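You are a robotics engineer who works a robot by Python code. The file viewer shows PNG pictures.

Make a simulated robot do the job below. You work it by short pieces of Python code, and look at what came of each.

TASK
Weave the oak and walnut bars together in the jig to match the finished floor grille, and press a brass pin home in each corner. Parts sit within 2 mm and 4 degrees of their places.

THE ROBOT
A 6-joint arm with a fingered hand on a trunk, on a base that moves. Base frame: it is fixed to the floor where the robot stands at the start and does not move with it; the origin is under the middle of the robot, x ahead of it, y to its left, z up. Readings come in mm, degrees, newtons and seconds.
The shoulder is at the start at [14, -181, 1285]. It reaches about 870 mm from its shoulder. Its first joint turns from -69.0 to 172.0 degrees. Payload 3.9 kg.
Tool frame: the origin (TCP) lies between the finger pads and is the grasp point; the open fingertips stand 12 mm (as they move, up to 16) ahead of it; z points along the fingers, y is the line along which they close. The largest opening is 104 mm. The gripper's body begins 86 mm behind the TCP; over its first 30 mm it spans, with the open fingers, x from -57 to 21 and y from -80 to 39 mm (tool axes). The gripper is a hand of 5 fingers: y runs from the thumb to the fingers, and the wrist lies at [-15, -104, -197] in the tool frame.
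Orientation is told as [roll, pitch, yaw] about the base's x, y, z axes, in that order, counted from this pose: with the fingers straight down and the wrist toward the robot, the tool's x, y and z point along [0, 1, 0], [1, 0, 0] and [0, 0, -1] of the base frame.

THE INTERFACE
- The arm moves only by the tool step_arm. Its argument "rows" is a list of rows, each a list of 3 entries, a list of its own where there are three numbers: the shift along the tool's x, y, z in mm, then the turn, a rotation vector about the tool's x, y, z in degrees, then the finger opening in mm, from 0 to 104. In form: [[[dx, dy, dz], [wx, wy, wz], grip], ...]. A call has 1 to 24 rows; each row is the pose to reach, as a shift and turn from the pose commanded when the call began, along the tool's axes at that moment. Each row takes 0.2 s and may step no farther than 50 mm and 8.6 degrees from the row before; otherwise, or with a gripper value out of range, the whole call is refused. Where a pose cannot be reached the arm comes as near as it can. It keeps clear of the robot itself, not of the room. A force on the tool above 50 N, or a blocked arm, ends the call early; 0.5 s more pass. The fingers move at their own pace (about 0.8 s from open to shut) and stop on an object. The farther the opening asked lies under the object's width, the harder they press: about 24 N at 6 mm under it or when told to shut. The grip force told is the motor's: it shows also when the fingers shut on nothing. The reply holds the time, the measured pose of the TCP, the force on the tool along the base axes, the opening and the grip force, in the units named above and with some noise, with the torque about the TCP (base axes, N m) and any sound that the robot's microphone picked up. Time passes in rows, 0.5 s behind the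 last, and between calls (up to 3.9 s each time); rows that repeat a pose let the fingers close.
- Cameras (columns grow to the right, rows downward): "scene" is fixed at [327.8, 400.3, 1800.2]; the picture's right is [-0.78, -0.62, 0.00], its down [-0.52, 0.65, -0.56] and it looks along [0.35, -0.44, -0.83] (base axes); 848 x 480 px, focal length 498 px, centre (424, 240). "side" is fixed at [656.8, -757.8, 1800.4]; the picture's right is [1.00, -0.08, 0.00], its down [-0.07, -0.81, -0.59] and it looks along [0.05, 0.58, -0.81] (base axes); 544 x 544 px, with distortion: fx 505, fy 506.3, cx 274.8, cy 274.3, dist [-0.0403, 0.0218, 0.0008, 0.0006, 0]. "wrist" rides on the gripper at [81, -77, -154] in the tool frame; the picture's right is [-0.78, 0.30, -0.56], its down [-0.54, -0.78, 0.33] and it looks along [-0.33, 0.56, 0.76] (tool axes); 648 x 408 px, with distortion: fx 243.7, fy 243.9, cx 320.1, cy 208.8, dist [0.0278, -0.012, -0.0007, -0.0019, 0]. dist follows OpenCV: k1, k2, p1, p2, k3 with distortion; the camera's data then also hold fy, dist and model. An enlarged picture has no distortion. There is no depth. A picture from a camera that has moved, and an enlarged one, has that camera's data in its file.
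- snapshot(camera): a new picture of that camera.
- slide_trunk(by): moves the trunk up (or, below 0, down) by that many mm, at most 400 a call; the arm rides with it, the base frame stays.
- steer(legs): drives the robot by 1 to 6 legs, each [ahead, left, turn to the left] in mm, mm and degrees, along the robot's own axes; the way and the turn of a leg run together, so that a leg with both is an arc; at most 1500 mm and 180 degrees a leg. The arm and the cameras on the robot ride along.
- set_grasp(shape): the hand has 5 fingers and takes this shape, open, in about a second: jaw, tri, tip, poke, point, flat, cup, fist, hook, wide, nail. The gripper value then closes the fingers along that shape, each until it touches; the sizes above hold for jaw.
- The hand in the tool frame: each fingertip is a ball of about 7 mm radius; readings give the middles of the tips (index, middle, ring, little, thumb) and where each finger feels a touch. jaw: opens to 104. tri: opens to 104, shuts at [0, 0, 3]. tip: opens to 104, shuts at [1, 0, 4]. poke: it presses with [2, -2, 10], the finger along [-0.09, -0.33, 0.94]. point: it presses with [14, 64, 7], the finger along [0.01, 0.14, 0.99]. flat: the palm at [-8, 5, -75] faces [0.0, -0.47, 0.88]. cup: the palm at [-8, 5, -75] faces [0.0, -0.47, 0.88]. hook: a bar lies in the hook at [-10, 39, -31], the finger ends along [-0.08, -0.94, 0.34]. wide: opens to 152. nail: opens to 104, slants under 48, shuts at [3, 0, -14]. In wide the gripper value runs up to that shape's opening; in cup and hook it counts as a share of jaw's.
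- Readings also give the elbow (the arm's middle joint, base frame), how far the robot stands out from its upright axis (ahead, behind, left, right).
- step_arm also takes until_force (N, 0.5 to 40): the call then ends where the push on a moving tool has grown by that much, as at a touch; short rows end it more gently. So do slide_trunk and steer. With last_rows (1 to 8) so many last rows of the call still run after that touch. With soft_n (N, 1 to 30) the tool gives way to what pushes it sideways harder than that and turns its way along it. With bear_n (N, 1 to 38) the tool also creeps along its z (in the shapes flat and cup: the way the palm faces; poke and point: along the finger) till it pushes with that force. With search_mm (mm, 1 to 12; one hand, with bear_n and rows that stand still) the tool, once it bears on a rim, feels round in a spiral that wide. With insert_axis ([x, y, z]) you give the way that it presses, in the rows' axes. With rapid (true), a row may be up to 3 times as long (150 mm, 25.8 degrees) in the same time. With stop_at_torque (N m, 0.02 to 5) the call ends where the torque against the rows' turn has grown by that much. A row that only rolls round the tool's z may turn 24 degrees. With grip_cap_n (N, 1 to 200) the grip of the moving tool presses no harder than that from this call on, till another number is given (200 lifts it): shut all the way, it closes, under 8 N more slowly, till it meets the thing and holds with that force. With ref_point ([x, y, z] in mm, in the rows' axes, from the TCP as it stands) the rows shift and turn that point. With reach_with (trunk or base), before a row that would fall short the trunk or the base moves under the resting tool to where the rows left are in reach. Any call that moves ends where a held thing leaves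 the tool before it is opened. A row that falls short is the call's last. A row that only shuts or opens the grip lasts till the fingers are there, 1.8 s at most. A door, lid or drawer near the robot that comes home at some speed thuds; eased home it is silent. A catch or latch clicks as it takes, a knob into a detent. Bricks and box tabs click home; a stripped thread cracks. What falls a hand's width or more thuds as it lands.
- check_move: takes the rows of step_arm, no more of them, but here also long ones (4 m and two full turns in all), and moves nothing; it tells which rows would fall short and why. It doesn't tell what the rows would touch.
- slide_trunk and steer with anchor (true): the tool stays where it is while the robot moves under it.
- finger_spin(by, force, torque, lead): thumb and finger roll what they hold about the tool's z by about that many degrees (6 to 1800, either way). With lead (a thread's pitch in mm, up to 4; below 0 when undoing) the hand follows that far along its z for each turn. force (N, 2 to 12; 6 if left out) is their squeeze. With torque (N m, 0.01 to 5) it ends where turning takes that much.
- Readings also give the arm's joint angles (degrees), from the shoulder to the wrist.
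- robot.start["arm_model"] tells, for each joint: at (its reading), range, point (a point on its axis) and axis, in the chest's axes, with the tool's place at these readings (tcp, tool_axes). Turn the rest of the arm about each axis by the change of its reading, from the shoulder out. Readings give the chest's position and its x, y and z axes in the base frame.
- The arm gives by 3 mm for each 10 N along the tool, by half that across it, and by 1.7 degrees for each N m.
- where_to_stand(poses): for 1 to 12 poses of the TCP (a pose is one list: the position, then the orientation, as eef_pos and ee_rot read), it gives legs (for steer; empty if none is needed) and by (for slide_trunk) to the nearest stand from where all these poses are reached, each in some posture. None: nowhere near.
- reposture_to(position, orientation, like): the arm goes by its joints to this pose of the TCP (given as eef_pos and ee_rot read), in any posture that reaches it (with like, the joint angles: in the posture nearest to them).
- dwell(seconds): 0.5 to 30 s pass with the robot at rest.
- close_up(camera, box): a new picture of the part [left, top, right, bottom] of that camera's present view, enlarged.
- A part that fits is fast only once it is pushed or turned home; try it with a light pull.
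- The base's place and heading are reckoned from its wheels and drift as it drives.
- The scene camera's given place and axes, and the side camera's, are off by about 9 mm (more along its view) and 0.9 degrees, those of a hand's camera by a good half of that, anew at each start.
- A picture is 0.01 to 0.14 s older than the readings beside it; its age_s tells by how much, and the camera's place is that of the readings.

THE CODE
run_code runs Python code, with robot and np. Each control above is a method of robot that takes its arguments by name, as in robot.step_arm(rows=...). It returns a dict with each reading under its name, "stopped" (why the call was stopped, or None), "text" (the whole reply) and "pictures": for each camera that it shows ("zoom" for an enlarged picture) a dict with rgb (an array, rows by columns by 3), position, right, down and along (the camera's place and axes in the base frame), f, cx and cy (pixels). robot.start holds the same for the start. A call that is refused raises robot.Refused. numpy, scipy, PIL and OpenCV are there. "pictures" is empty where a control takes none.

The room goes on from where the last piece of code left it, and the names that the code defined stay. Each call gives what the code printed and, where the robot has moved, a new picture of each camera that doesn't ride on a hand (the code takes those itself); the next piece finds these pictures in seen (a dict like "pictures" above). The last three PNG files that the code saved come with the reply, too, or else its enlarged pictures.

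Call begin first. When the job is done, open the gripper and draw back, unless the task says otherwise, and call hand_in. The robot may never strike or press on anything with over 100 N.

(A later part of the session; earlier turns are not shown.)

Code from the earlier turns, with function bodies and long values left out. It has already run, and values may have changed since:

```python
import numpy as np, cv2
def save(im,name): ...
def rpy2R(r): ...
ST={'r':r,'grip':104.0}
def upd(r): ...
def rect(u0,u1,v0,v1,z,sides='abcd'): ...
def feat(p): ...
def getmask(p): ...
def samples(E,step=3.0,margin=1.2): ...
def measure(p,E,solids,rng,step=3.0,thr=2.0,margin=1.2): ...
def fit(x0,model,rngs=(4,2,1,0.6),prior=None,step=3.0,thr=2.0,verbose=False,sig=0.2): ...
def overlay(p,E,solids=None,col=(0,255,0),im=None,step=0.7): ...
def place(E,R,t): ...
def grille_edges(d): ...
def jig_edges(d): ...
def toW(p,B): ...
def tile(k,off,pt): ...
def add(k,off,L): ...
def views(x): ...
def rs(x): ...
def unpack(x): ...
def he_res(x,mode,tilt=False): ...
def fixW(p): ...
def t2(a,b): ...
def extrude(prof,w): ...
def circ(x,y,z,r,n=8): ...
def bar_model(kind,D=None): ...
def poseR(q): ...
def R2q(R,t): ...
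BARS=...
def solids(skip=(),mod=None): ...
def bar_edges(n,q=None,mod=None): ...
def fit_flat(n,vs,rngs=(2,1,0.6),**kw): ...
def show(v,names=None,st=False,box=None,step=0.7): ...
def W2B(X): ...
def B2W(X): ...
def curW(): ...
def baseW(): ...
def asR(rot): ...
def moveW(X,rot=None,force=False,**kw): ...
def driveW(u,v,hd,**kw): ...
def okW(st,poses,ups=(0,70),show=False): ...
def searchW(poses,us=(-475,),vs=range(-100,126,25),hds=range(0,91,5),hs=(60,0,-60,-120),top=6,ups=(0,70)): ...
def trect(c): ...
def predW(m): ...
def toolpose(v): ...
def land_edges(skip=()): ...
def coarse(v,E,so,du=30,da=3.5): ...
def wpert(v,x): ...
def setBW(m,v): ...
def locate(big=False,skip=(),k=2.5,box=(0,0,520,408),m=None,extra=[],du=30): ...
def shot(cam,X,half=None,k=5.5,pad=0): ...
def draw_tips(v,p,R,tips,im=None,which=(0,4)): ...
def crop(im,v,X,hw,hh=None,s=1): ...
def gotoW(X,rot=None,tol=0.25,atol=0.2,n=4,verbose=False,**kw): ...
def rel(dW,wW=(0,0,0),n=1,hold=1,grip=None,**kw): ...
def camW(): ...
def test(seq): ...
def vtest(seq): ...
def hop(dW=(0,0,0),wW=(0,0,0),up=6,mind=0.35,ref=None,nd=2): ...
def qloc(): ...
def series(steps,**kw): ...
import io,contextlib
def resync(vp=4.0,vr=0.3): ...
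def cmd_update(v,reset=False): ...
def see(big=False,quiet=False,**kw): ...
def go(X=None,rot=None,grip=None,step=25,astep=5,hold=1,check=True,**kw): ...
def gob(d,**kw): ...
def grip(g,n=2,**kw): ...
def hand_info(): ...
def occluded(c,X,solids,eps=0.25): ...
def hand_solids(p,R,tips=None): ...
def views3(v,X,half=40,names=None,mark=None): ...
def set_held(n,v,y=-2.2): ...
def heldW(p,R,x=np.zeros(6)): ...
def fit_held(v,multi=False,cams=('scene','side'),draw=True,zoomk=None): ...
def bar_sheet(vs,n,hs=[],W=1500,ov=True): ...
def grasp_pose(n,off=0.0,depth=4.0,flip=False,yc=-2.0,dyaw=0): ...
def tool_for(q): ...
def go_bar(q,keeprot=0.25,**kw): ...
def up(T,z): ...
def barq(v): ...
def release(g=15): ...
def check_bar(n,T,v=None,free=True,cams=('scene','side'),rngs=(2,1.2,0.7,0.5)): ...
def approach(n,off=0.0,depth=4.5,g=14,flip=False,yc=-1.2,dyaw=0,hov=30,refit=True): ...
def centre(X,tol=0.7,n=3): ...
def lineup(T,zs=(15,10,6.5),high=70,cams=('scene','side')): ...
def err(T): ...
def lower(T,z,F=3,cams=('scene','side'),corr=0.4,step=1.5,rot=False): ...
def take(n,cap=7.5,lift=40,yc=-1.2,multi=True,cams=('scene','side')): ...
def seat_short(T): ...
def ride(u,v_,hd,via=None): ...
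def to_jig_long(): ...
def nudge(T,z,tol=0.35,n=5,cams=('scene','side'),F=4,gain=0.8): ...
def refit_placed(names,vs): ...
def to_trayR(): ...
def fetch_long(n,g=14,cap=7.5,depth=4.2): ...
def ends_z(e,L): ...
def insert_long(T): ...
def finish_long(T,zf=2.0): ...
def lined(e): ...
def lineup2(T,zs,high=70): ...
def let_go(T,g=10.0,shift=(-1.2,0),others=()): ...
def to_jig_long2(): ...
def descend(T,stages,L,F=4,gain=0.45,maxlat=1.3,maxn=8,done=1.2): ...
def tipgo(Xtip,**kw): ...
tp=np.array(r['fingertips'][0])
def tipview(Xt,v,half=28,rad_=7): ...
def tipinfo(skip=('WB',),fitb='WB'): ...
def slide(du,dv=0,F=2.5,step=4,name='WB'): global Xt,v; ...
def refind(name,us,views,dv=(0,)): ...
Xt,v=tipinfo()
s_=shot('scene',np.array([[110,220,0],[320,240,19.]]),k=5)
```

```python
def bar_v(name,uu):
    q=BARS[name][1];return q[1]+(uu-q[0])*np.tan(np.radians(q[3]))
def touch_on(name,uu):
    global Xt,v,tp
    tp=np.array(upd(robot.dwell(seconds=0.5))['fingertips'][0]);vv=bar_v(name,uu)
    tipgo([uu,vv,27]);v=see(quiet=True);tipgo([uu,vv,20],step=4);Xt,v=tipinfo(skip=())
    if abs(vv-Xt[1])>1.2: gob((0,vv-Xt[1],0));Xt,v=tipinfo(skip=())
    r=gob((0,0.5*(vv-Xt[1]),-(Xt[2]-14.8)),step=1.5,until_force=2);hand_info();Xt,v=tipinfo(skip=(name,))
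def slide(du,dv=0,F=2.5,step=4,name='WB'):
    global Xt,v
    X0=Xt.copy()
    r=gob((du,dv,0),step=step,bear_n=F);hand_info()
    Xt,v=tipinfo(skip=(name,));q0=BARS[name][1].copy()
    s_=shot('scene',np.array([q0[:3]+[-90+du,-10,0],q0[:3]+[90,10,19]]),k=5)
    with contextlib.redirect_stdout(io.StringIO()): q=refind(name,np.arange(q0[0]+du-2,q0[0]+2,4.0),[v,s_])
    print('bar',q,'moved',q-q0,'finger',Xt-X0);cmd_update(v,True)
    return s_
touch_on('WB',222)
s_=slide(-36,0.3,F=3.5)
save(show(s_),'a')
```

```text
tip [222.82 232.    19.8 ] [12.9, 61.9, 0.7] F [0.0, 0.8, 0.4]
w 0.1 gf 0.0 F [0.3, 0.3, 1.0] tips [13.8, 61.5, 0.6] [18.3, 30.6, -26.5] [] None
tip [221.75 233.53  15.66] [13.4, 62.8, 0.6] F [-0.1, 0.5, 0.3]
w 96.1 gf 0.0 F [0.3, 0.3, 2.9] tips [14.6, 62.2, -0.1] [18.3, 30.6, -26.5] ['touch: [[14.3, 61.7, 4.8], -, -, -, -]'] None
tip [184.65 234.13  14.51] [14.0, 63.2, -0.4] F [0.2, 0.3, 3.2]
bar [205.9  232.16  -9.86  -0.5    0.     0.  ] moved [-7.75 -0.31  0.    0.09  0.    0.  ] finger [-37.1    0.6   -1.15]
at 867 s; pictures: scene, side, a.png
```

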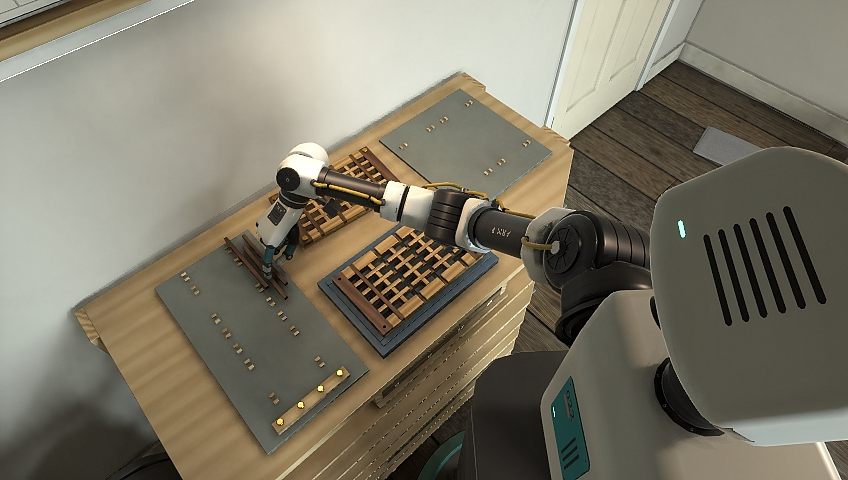

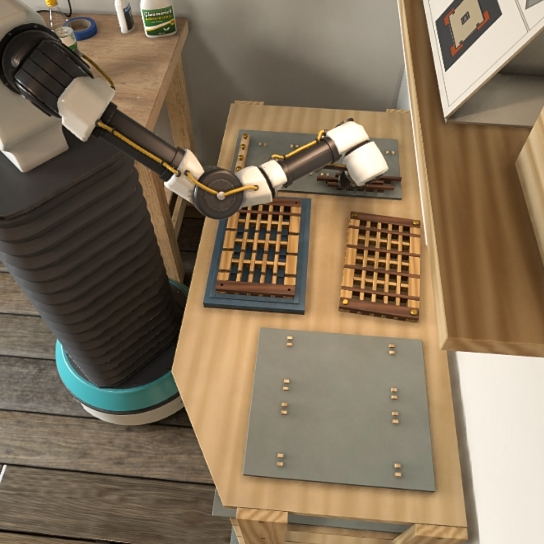

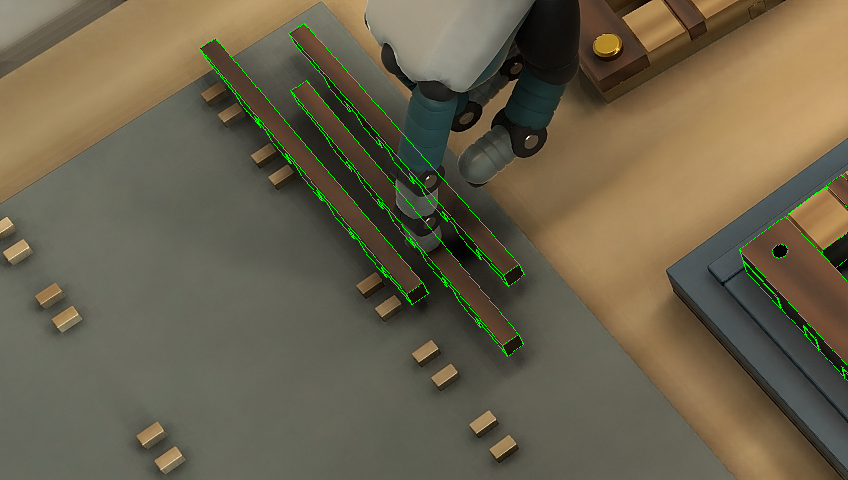

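```python
r=gob((0,0,12),step=3);gob((0,0,40))
b_=baseW();s=(b_[0],b_[1],b_[2],23)
for yaw in (60,45,30,15,0):
    Rr=rpy2R([0,0,yaw]);ps=[list(np.array([uu,232,4.5])-Rr@np.array([14,63,0]))+[0,0,yaw] for uu in (304,220,140)]
    print(yaw,[np.round(okW(s,[p_]),1) for p_ in ps])
v=see();s_=shot('scene',np.array([[110,220,0],[340,240,19.]]),k=5)
for n in ('WA','WB','WC'):
    q,inf=fit_flat(n,[v,s_],sz=0.2);print(n,q,q-BARS[n][1],inf['n']);BARS[n][1]=q
```

```text
60 [np.float64(16.0), np.float64(33.7), np.float64(27.2)]
45 [np.float64(31.9), np.float64(28.7), np.float64(25.4)]
30 [np.float64(32.0), np.float64(23.5), np.float64(18.2)]
15 [np.float64(29.1), np.float64(19.6), np.float64(13.4)]
0 [np.float64(29.0), np.float64(18.4), np.float64(12.1)]
tool [199.66 171.19  65.56] [ 0.11  0.11 90.28] shift [-0.15  1.63 -0.24] n 969 med 0.10 tilt [-0.01 -0.09]
WA [253.73 249.15  -9.92   0.18   0.     0.  ] [ 0.07 -0.13  0.03 -0.02  0.    0.  ] 369
WB [205.92 232.14  -9.85  -0.52   0.     0.  ] [ 0.02 -0.02  0.01 -0.02  0.    0.  ] 434
WC [233.47 214.95  -9.73   0.57   0.     0.  ] [-0.08 -0.16  0.07 -0.02  0.    0.  ] 395
at 869 s; pictures: scene, side, 4267_zoom.png, 4268_zoom.png, 4269_zoom.png
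```

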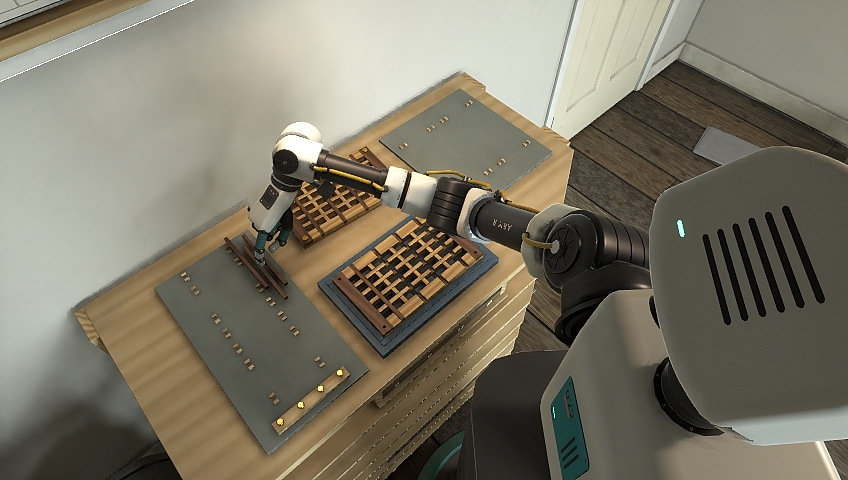

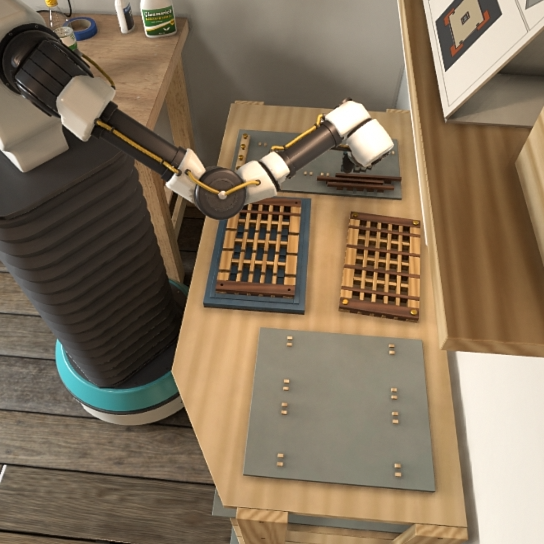

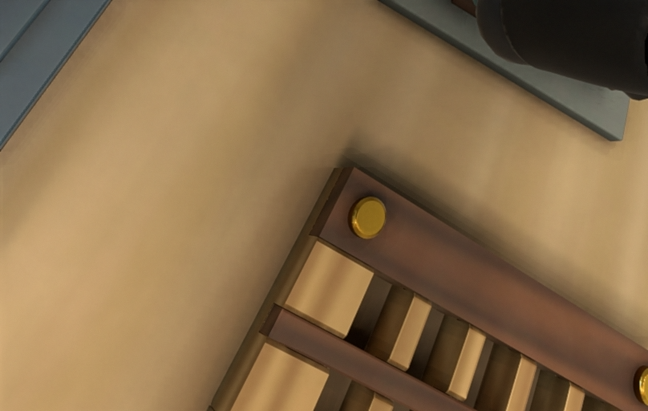

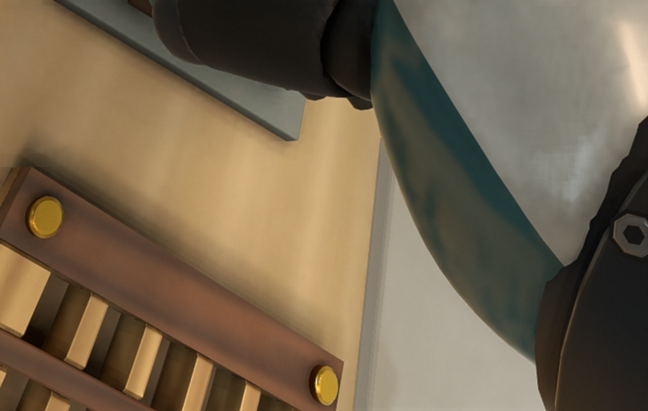

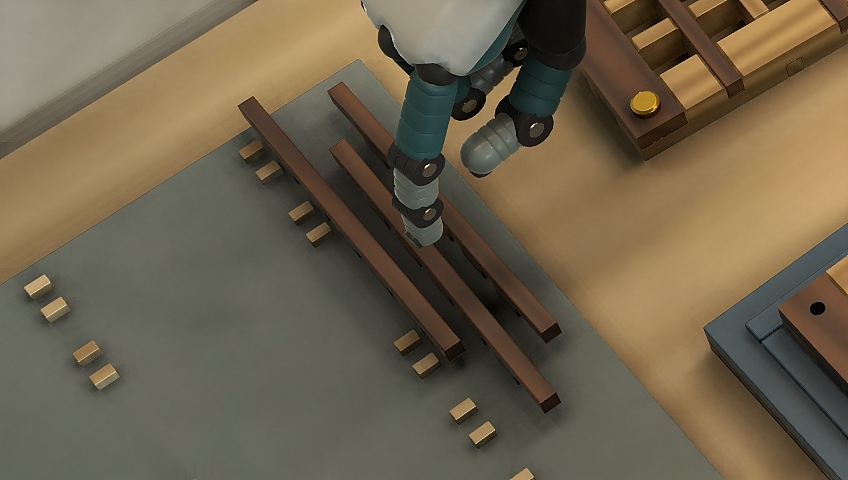

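```python
tp=np.array([13.9,62.7,0.0]);RP=rpy2R([0,0,40])
def tipgo(Xtip,**kw): return go(np.array(Xtip,float)-RP@tp,RP,**kw)
def tipinfo(skip=('WB',)):
    v=see(quiet=True,skip=skip);p,R=toolpose(v);Xt=p+R@tp;print('tip',Xt,'F',ST['r']['force'] if 'r' in ST else '');return Xt,v
tipgo([240,232,65]);v=see();tipgo([303,231.4,55]);v=see()
tipgo([303,231.4,24]);Xt,v=tipinfo(())
save(tipview(Xt,v,50),'a');save(show(v,st=True),'b')
```

```text
tool [200.03 180.81  63.89] [-0.15 -0.15 40.03] shift [ 0.36 -1.49  0.93] n 1162 med 0.13 tilt [ 0.07 -0.01]
tool [262.72 179.91  54.74] [-0.15 -0.14 40.07] shift [-0.83 -0.76  0.05] n 1119 med 0.10 tilt [0.06 0.  ]
tip [303.26 231.42  23.18] F [0.4, 0.7, 0.2]
at 875 s; pictures: scene, side, a.png, b.png
```

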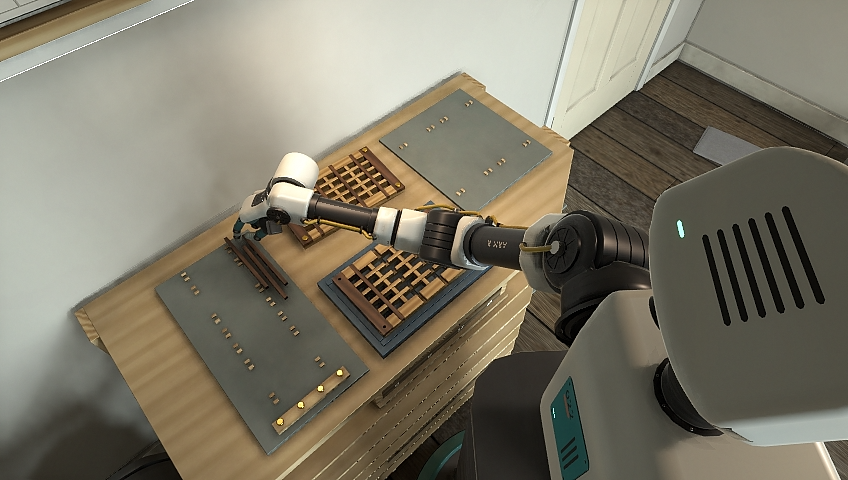

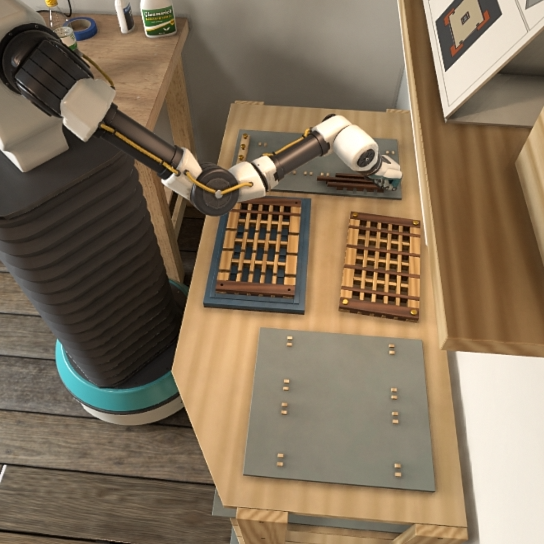

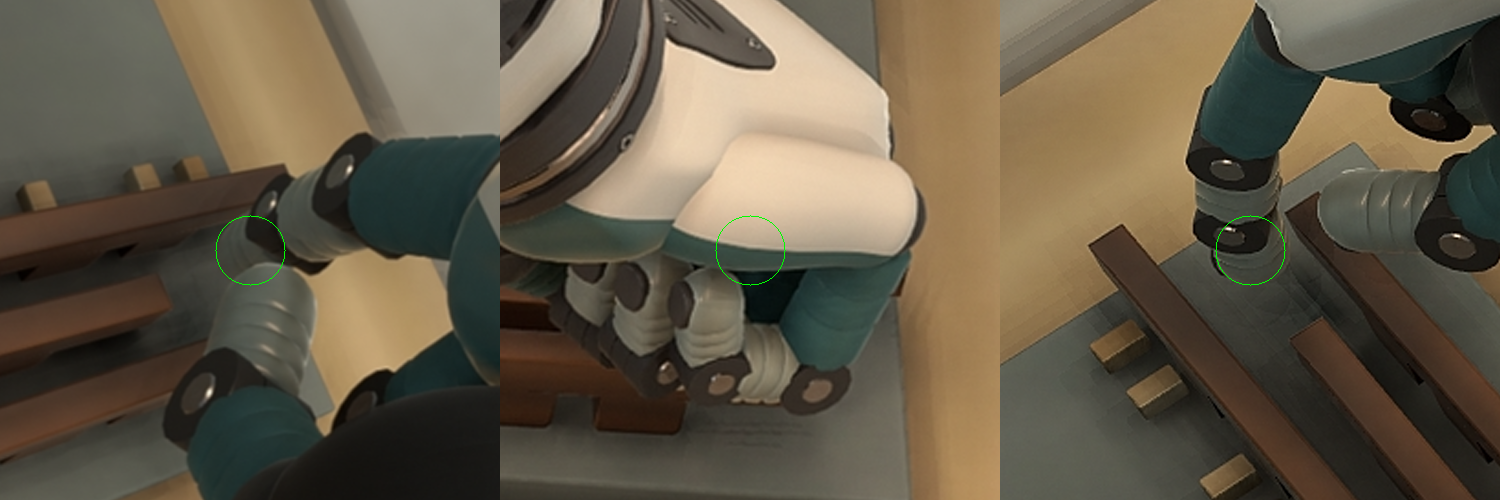

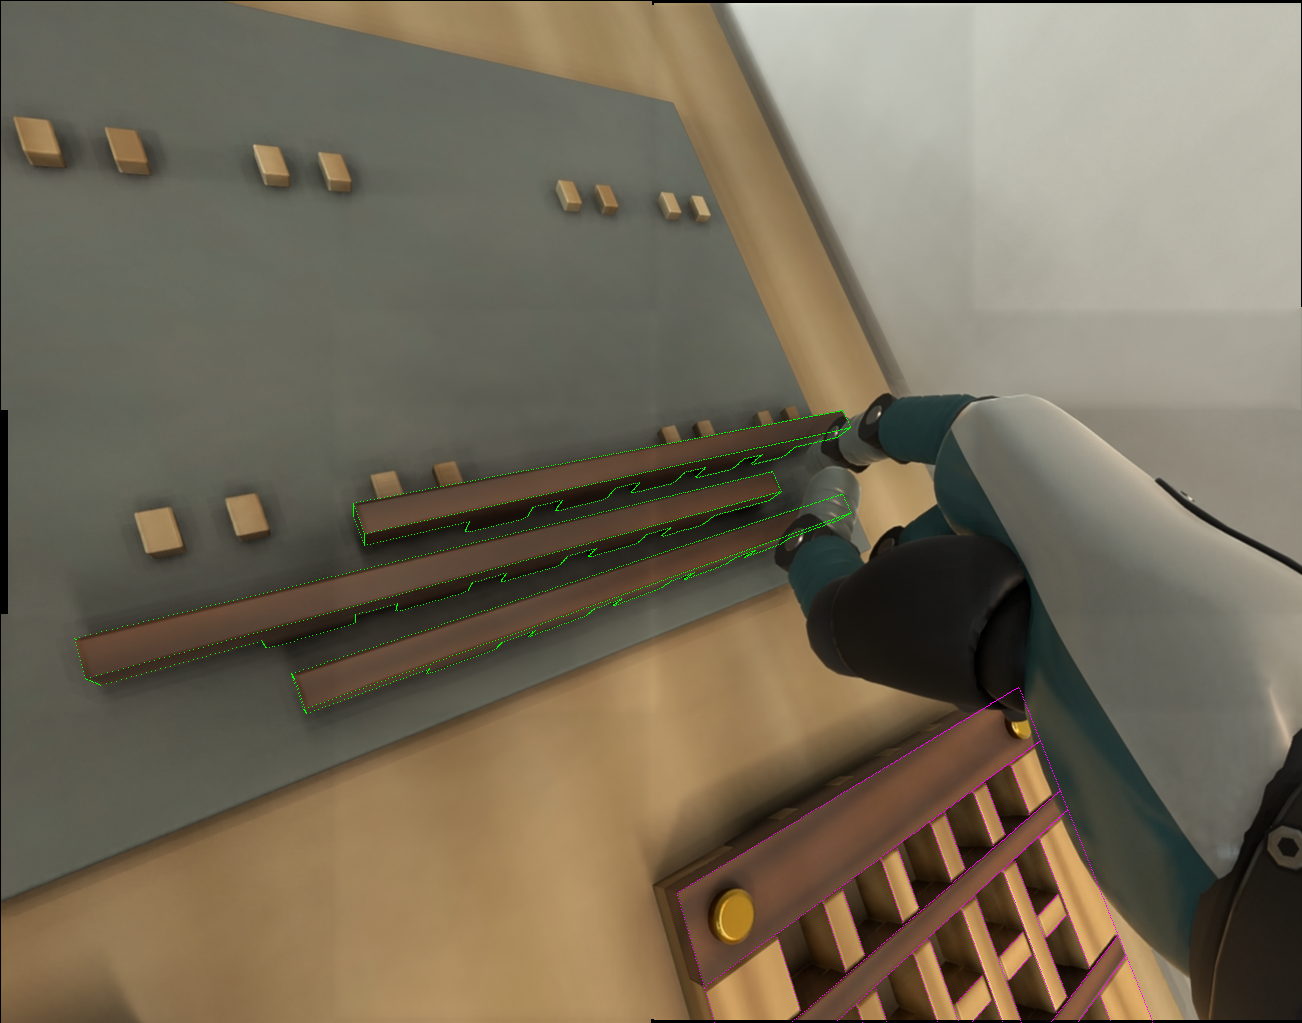

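```python
tipgo([303,231.4,5.5],step=3,until_force=3);hand_info();Xt,v=tipinfo(())
def pushseg(du,name='WB'):
    global Xt,v
    q0=BARS[name][1].copy();vr=bar_v(name,q0[0]+85)
    vt=q0[1]+0.5*(Xt[1]-vr);vt=np.clip(vt,230.5,234.5)
    gob((du,np.clip(vt-Xt[1],-1.5,1.5),0.5*(5.5-Xt[2])),step=3,until_force=3);hand_info()
    Xt,v=tipinfo((name,));uc=min(q0[0],Xt[0]-7.2-85)
    s_=shot('scene',np.array([[uc-90,215,0],[uc+95,250,19.]]),k=5)
    with contextlib.redirect_stdout(io.StringIO()): q=refind(name,(uc,),[v,s_])
    print('bar',q,'exp u',round(uc,1),'rear off',round(Xt[1]-bar_v(name,q[0]+85),2));cmd_update(v,True);return q,s_
q,s_=pushseg(-15)
if abs(q[3])<1.5: q,s_=pushseg(-20)
save(show(s_),'a');save(show(v),'b')
```

```text
w 96.1 gf 0.1 F [0.0, -0.1, -0.4] tips [14.3, 62.3, -0.3] [18.3, 30.6, -26.5] [] None
tip [303.51 231.97   4.94] F [0.3, -0.7, 0.0]
w 96.1 gf 0.1 F [-0.1, 0.6, -0.3] tips [14.3, 62.3, -0.3] [18.3, 30.6, -26.5] [] None
tip [288.69 232.     5.64] F [0.9, 1.0, -0.2]
bar [195.99 232.49  -9.95  -0.69   0.     0.  ] exp u 196.5 rear off 0.54
w 96.1 gf 0.0 F [0.0, 1.4, -0.1] tips [14.3, 62.3, -0.3] [18.3, 30.6, -26.5] [] None
tip [269.57 232.79   5.26] F [0.3, 0.7, 0.3]
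bar [176.94 232.79 -10.02  -0.5    0.     0.  ] exp u 177.4 rear off 0.75
at 882 s; pictures: scene, side, a.png, b.png
```

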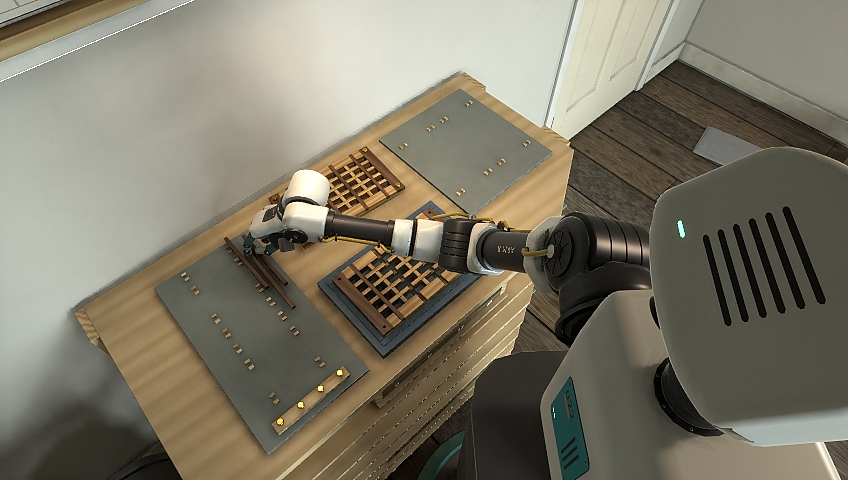

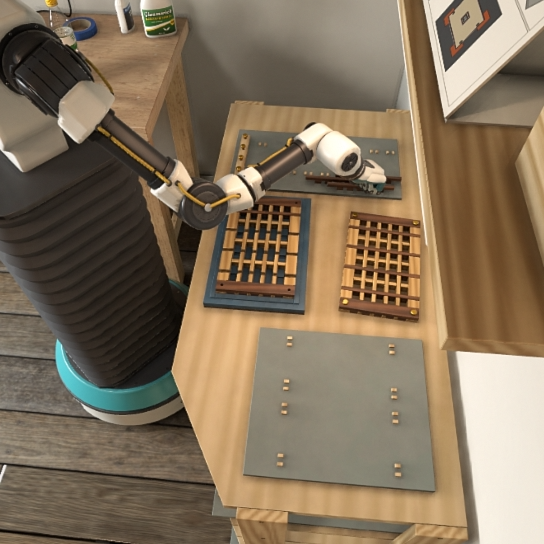

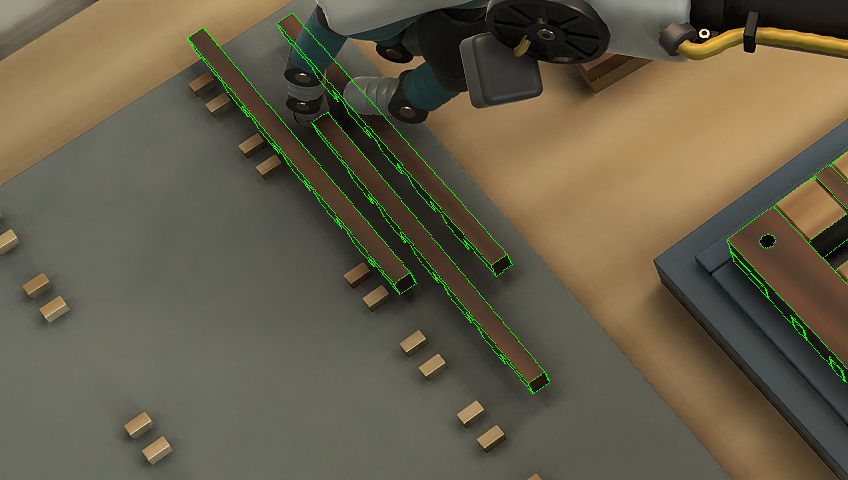

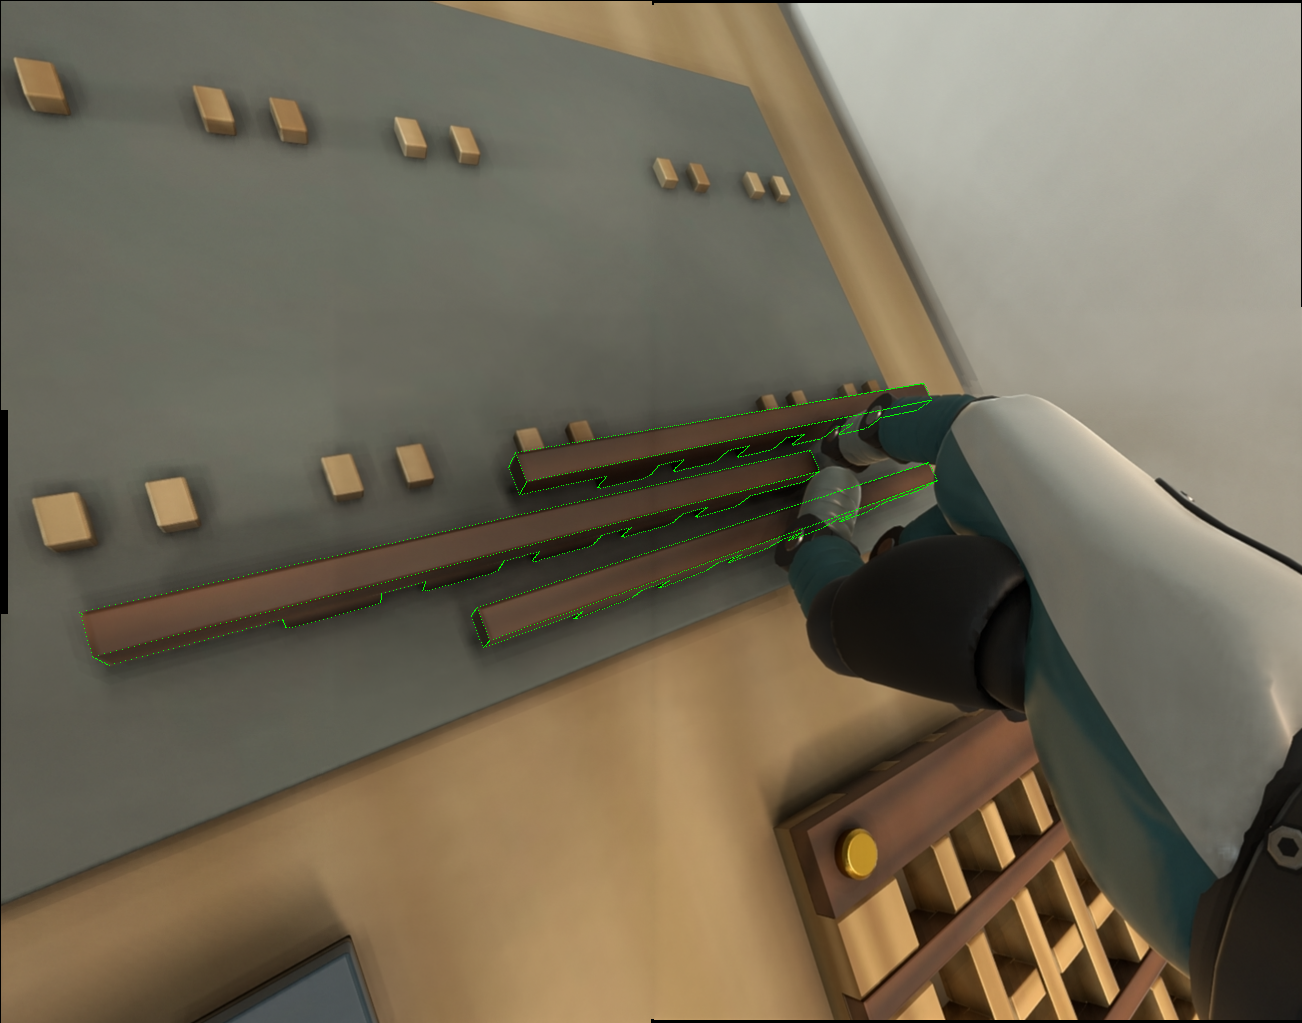

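```python
for i in range(7):
    du=max(-22,55-BARS['WB'][1][0])
    if du>-4: break
    q,s_=pushseg(du)
    if abs(q[3])>2.0 or abs(Xt[1]-bar_v('WB',q[0]+85))>2.5: print('stop');break
save(show(s_),'a')
```

```text
w 96.1 gf 0.0 F [-0.7, 0.5, 0.2] tips [14.3, 62.3, -0.3] [18.3, 30.6, -26.5] [] None
tip [246.05 233.28   5.61] F [-0.4, -0.3, 0.7]
bar [153.34 233.42 -10.    -0.51   0.     0.  ] exp u 153.9 rear off 0.62
w 96.1 gf 0.0 F [0.0, -0.4, -0.7] tips [14.3, 62.3, -0.3] [18.3, 30.6, -26.5] [] None
tip [224.29 233.64   6.26] F [0.2, -0.1, 0.4]
bar [131.35 234.1   -9.96  -0.54   0.     0.  ] exp u 132.1 rear off 0.33
w 96.1 gf 0.0 F [-0.4, 0.1, -0.3] tips [14.3, 62.3, -0.3] [18.3, 30.6, -26.5] [] None
tip [202.18 234.13   5.82] F [-0.1, -0.1, 0.2]
bar [109.32 235.12  -9.89  -0.98   0.     0.  ] exp u 110.0 rear off 0.47
w 96.1 gf 0.1 F [0.2, -0.7, 0.5] tips [14.3, 62.3, -0.3] [18.3, 30.6, -26.5] [] None
tip [180.86 234.44   4.96] F [-0.3, -0.3, -0.7]
bar [ 87.7  235.12  -9.88  -0.95   0.     0.  ] exp u 88.7 rear off 0.74
w 96.1 gf 0.1 F [0.1, 0.4, -0.1] tips [14.3, 62.3, -0.3] [18.3, 30.6, -26.5] [] None
tip [159.2  235.19   5.56] F [0.0, 0.2, -0.1]
bar [ 65.89 235.02  -9.85  -0.73   0.     0.  ] exp u 67.0 rear off 1.26
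w 96.1 gf 0.1 F [0.7, -0.4, -0.4] tips [14.3, 62.3, -0.3] [18.3, 30.6, -26.5] [] None
tip [148.09 234.38   5.4 ] F [0.3, -0.2, 0.2]
bar [ 55.55 235.22  -9.82  -1.21   0.     0.  ] exp u 55.9 rear off 0.97
at 898 s; pictures: scene, side, a.png
```

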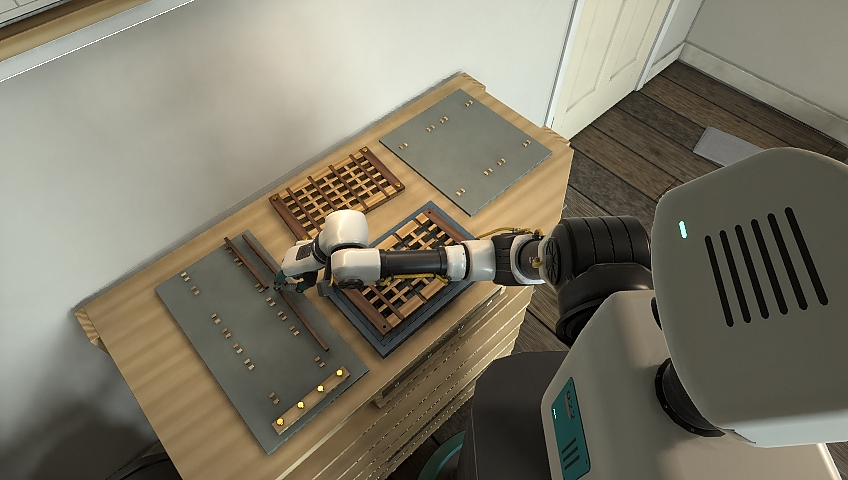

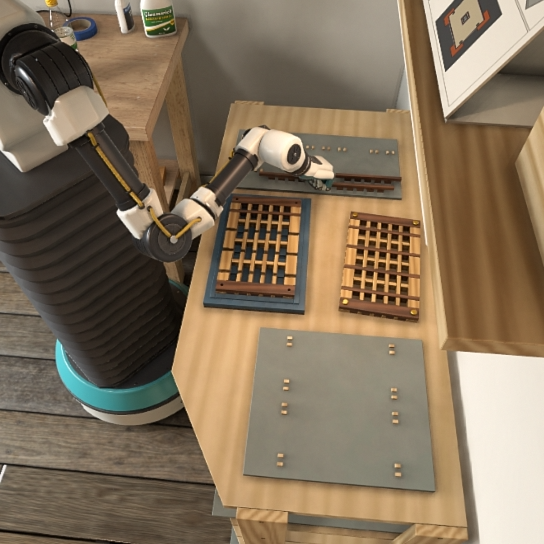

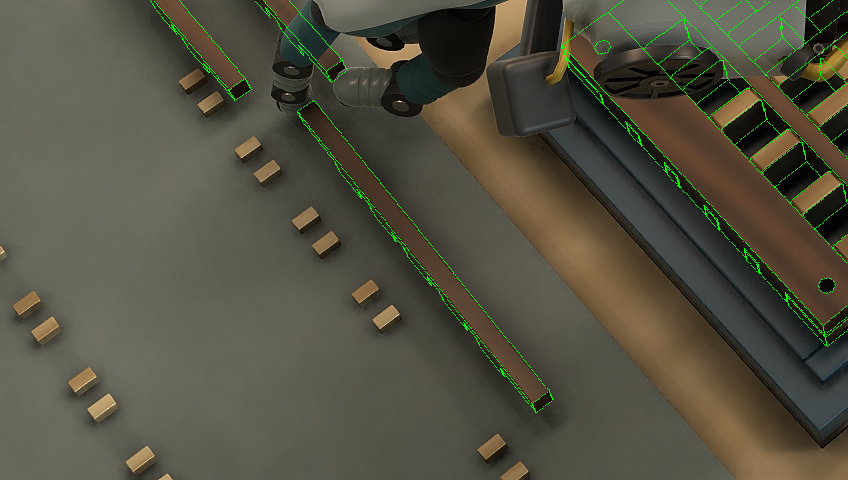

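```python
q,s_=pushseg(-14);q,s_=pushseg(-14)
gob((4,0,0),step=2);gob((0,0,20),step=5);gob((0,0,60))
go([30,235,95],[0,0,90]);r=upd(robot.set_grasp(shape='tip'));r=grip(14,n=3,grip_cap_n=7.5);hand_info()
v=see();s_=shot('scene',np.array([[-70,220,0],[120,260,110.]]),k=5)
q,inf=fit_flat('WB',[v,s_],sz=0.2);print(q,q-BARS['WB'][1],inf['n']);BARS['WB'][1]=q
p,R=toolpose(v);save(tipview(p,v,45,0),'a')
print(hand_solids(np.zeros(3),np.eye(3)))
```

```text
w 96.1 gf 0.1 F [0.2, -0.3, -0.2] tips [14.3, 62.3, -0.3] [18.3, 30.6, -26.5] [] None
tip [134.06 234.86   5.53] F [-0.4, -0.5, -0.5]
bar [ 41.3  235.18  -9.8   -1.05   0.     0.  ] exp u 41.9 rear off 1.24
w 96.1 gf 0.0 F [-1.1, -0.2, -0.3] tips [14.3, 62.3, -0.3] [18.3, 30.6, -26.5] [] None
tip [119.73 234.19   6.17] F [0.0, 0.1, 0.7]
bar [ 27.06 235.16  -9.73  -1.36   0.     0.  ] exp u 27.5 rear off 1.06
w 13.5 gf 0.0 F [0.6, 0.1, -0.3] tips [1.2, 13.4, 3.6] [-0.1, -15.2, 2.6] [] None
tool [ 30.39 236.28  94.52] [ 0.04  0.24 89.79] shift [ 0.77 -2.16 -0.23] n 1016 med 0.21 tilt [-0.04 -0.06]
[ 26.76 235.19  -9.43  -1.42   0.     0.  ] [-0.3   0.03  0.3  -0.06  0.    0.  ] 491
[('c', array([ -0.1, -15.2,   2.6]), array([ -0.1, -26.2, -17.4]), 9.5), ('c', array([ -0.1, -26.2, -17.4]), array([  0., -36., -52.]), 12), ('c', array([  0., -36., -52.]), array([ -5., -30., -95.]), 17), ('c', array([ 1.2, 13.4,  3.6]), array([  3.2,  22.4, -14.4]), 9), ('c', array([  3.2,  22.4, -14.4]), array([ 10.,  28., -80.]), 11), (array([[1., 0., 0.],
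       [0., 1., 0.],
       [0., 0., 1.]]), array([0., 0., 0.]), array([[[ -52.,  -12.,  -85.],
        [   2.,   36.,  -25.]],

       [[ -56.,  -50., -135.],
        [  24.,   36.,  -80.]]])), ('c', array([ -15.,  -30., -115.]), array([ -15., -104., -197.]), 48), ('c', array([ 42.28, 133.48, 294.18]), array([-136.71, -101.83,  183.42]), 55), ('c', array([-136.71, -101.83,  183.42]), array([-341.45,  -11.58,  429.05]), 70), ('c', array([  81.,  -77., -154.]), array([  60., -100., -200.]), 32)]
at 911 s; pictures: scene, side, a.png
```

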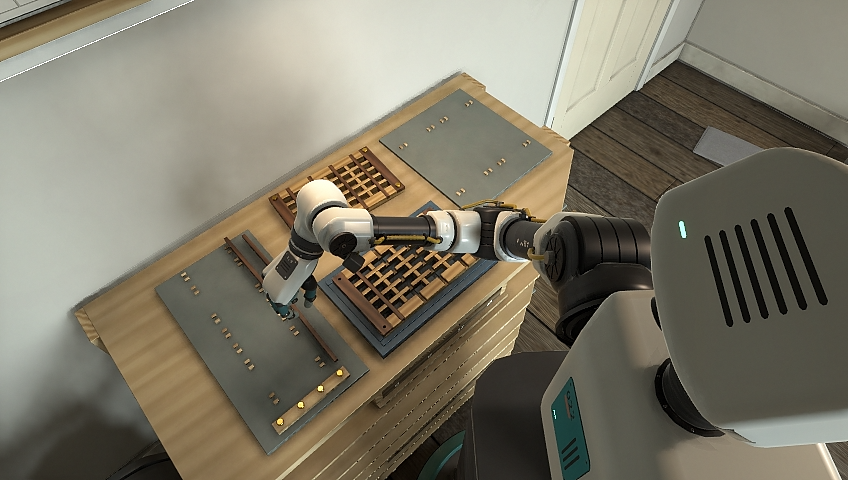

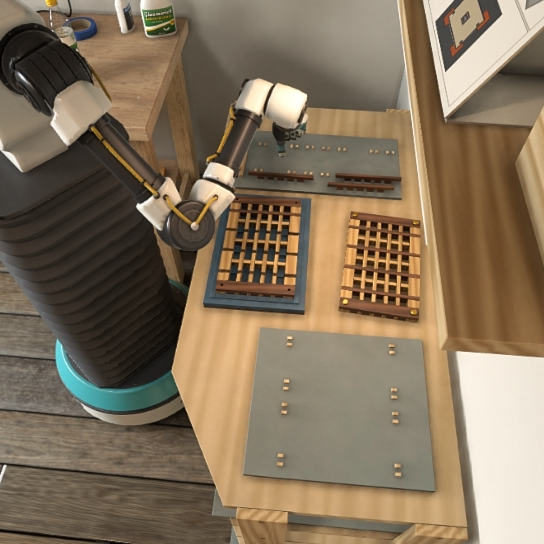

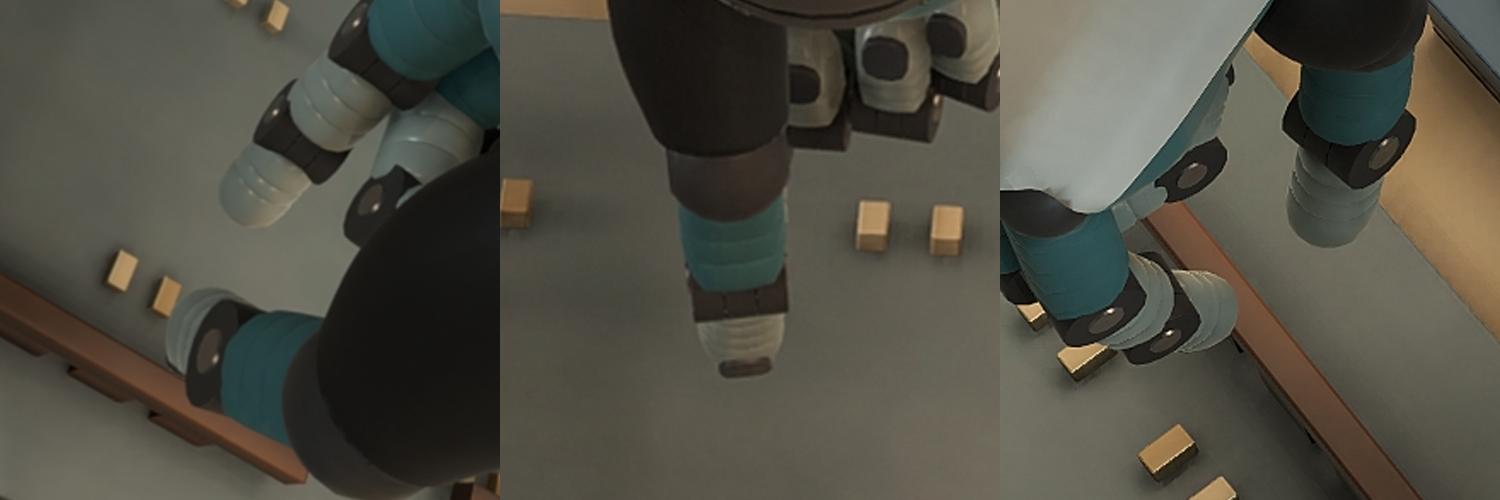

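```python
BARS['WB'][1][2]=-9.9
v=approach('WB',off=0,g=14,depth=4.0,yc=-0.8);centre(ST['X']);v=ST['v']
p,R=toolpose(v);save(tipview(p,v,45,0),'a');print(BARS['WB'][1])
```

```text
refit [ 0.15  0.08 -0.02 -0.    0.    0.  ] 163 0.16
  (cmd off by [-0.06  2.37 -0.83] )
hover err [-0.06  2.37 13.67]
w 13.6 gf 0.0 F [0.1, 0.5, 0.5] tips [1.2, 13.4, 3.6] [-0.1, -15.2, 2.6] [] None
grasp err [-1.03 -0.13  0.42] [ 0.07  0.13 88.54]
centre [-0.16  1.07 -0.57]
centre [-0.09 -0.6  -0.03]
[ 26.91 235.27  -9.92  -1.42   0.     0.  ]
at 919 s; pictures: scene, side, a.png
```

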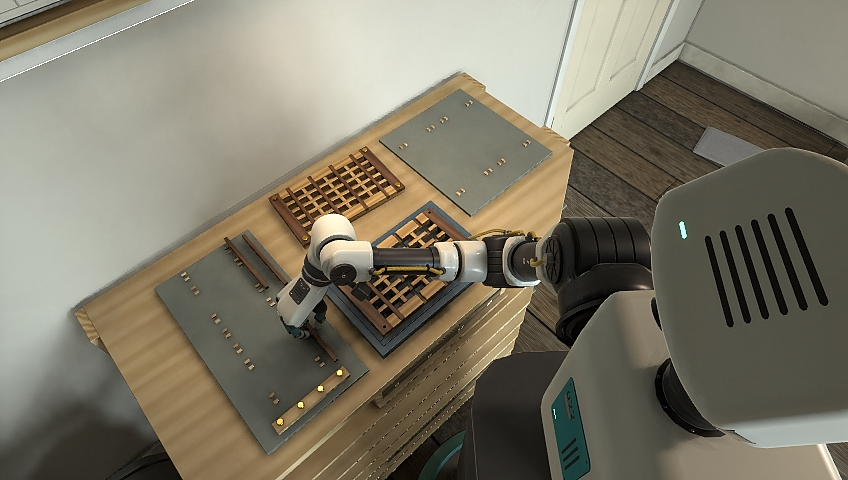

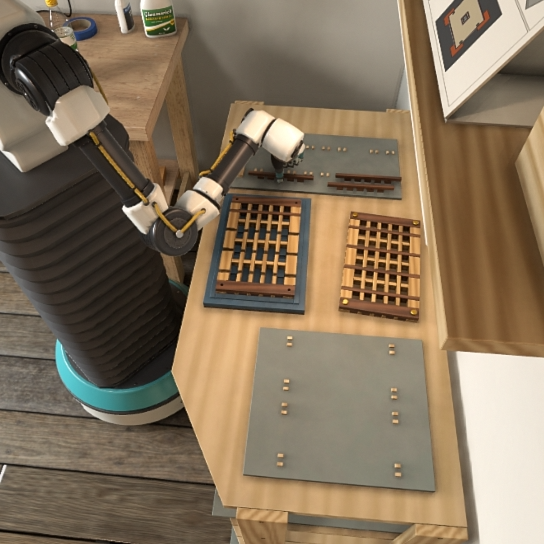

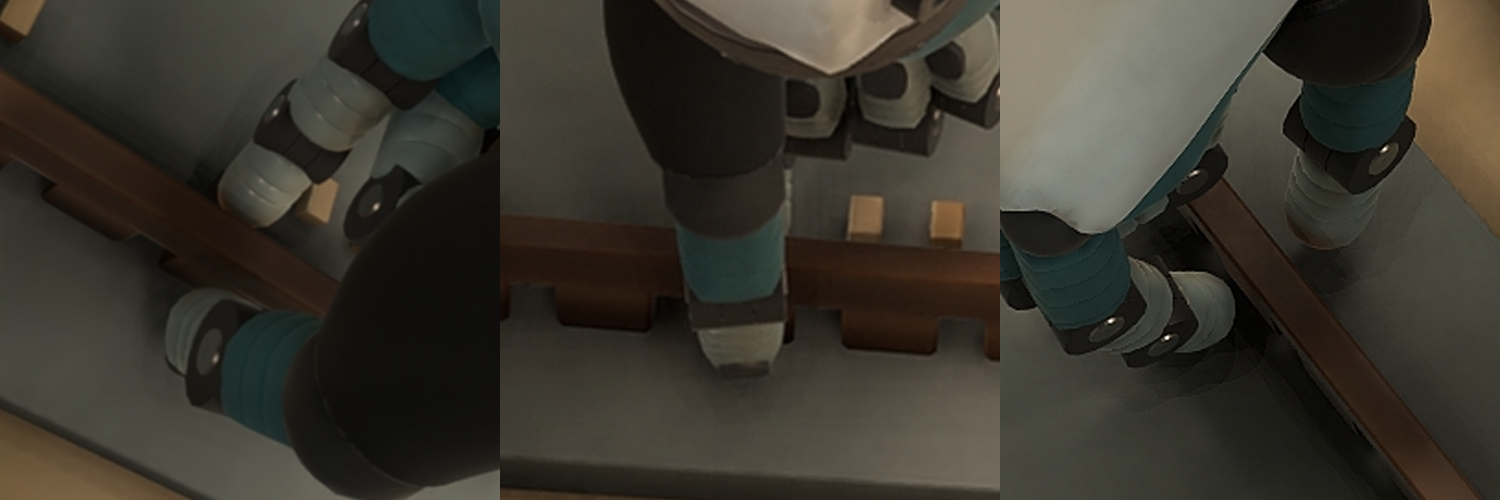

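```python
take('WB',cap=7.5,yc=-0.8,cams=('scene','side'))
```

```text
w 3.5 gf 7.8 F [1.1, -0.7, 0.0] tips [1.8, 7.9, 4.6] [0.2, -10.0, 1.4] ['touch: [[1.7, 2.8, 4.1], -, -, -, [1.1, -5.3, 3.1]]'] None
w 2.1 gf 7.3 F [0.5, 0.6, 0.3] tips [1.3, 7.1, 4.4] [-0.1, -9.8, 3.0] ['touch: [[0.7, 2.8, 3.7], -, -, -, [0.5, -4.5, 3.2]]'] None
w 2.6 gf 7.5 F [0.5, 0.0, 0.3] tips [0.7, 6.9, 4.3] [1.2, -10.4, 2.9] ['touch: [[1.3, 2.9, 4.0], -, -, -, [0.5, -5.2, 3.3]]'] None
held WB q [ 26.83 232.32  30.41  -1.15  -0.14  -4.38] dx [ 0.44 -0.14  0.38  4.42 -0.18 -0.32] n [118, 137, 125] med 0.11 sd [0.09 0.1  0.13 0.44 0.14 0.11]
in hand [ 0.7  -2.09 18.51  0.37 -0.23 -4.29]
at 927 s; pictures: scene, side, held.png
```

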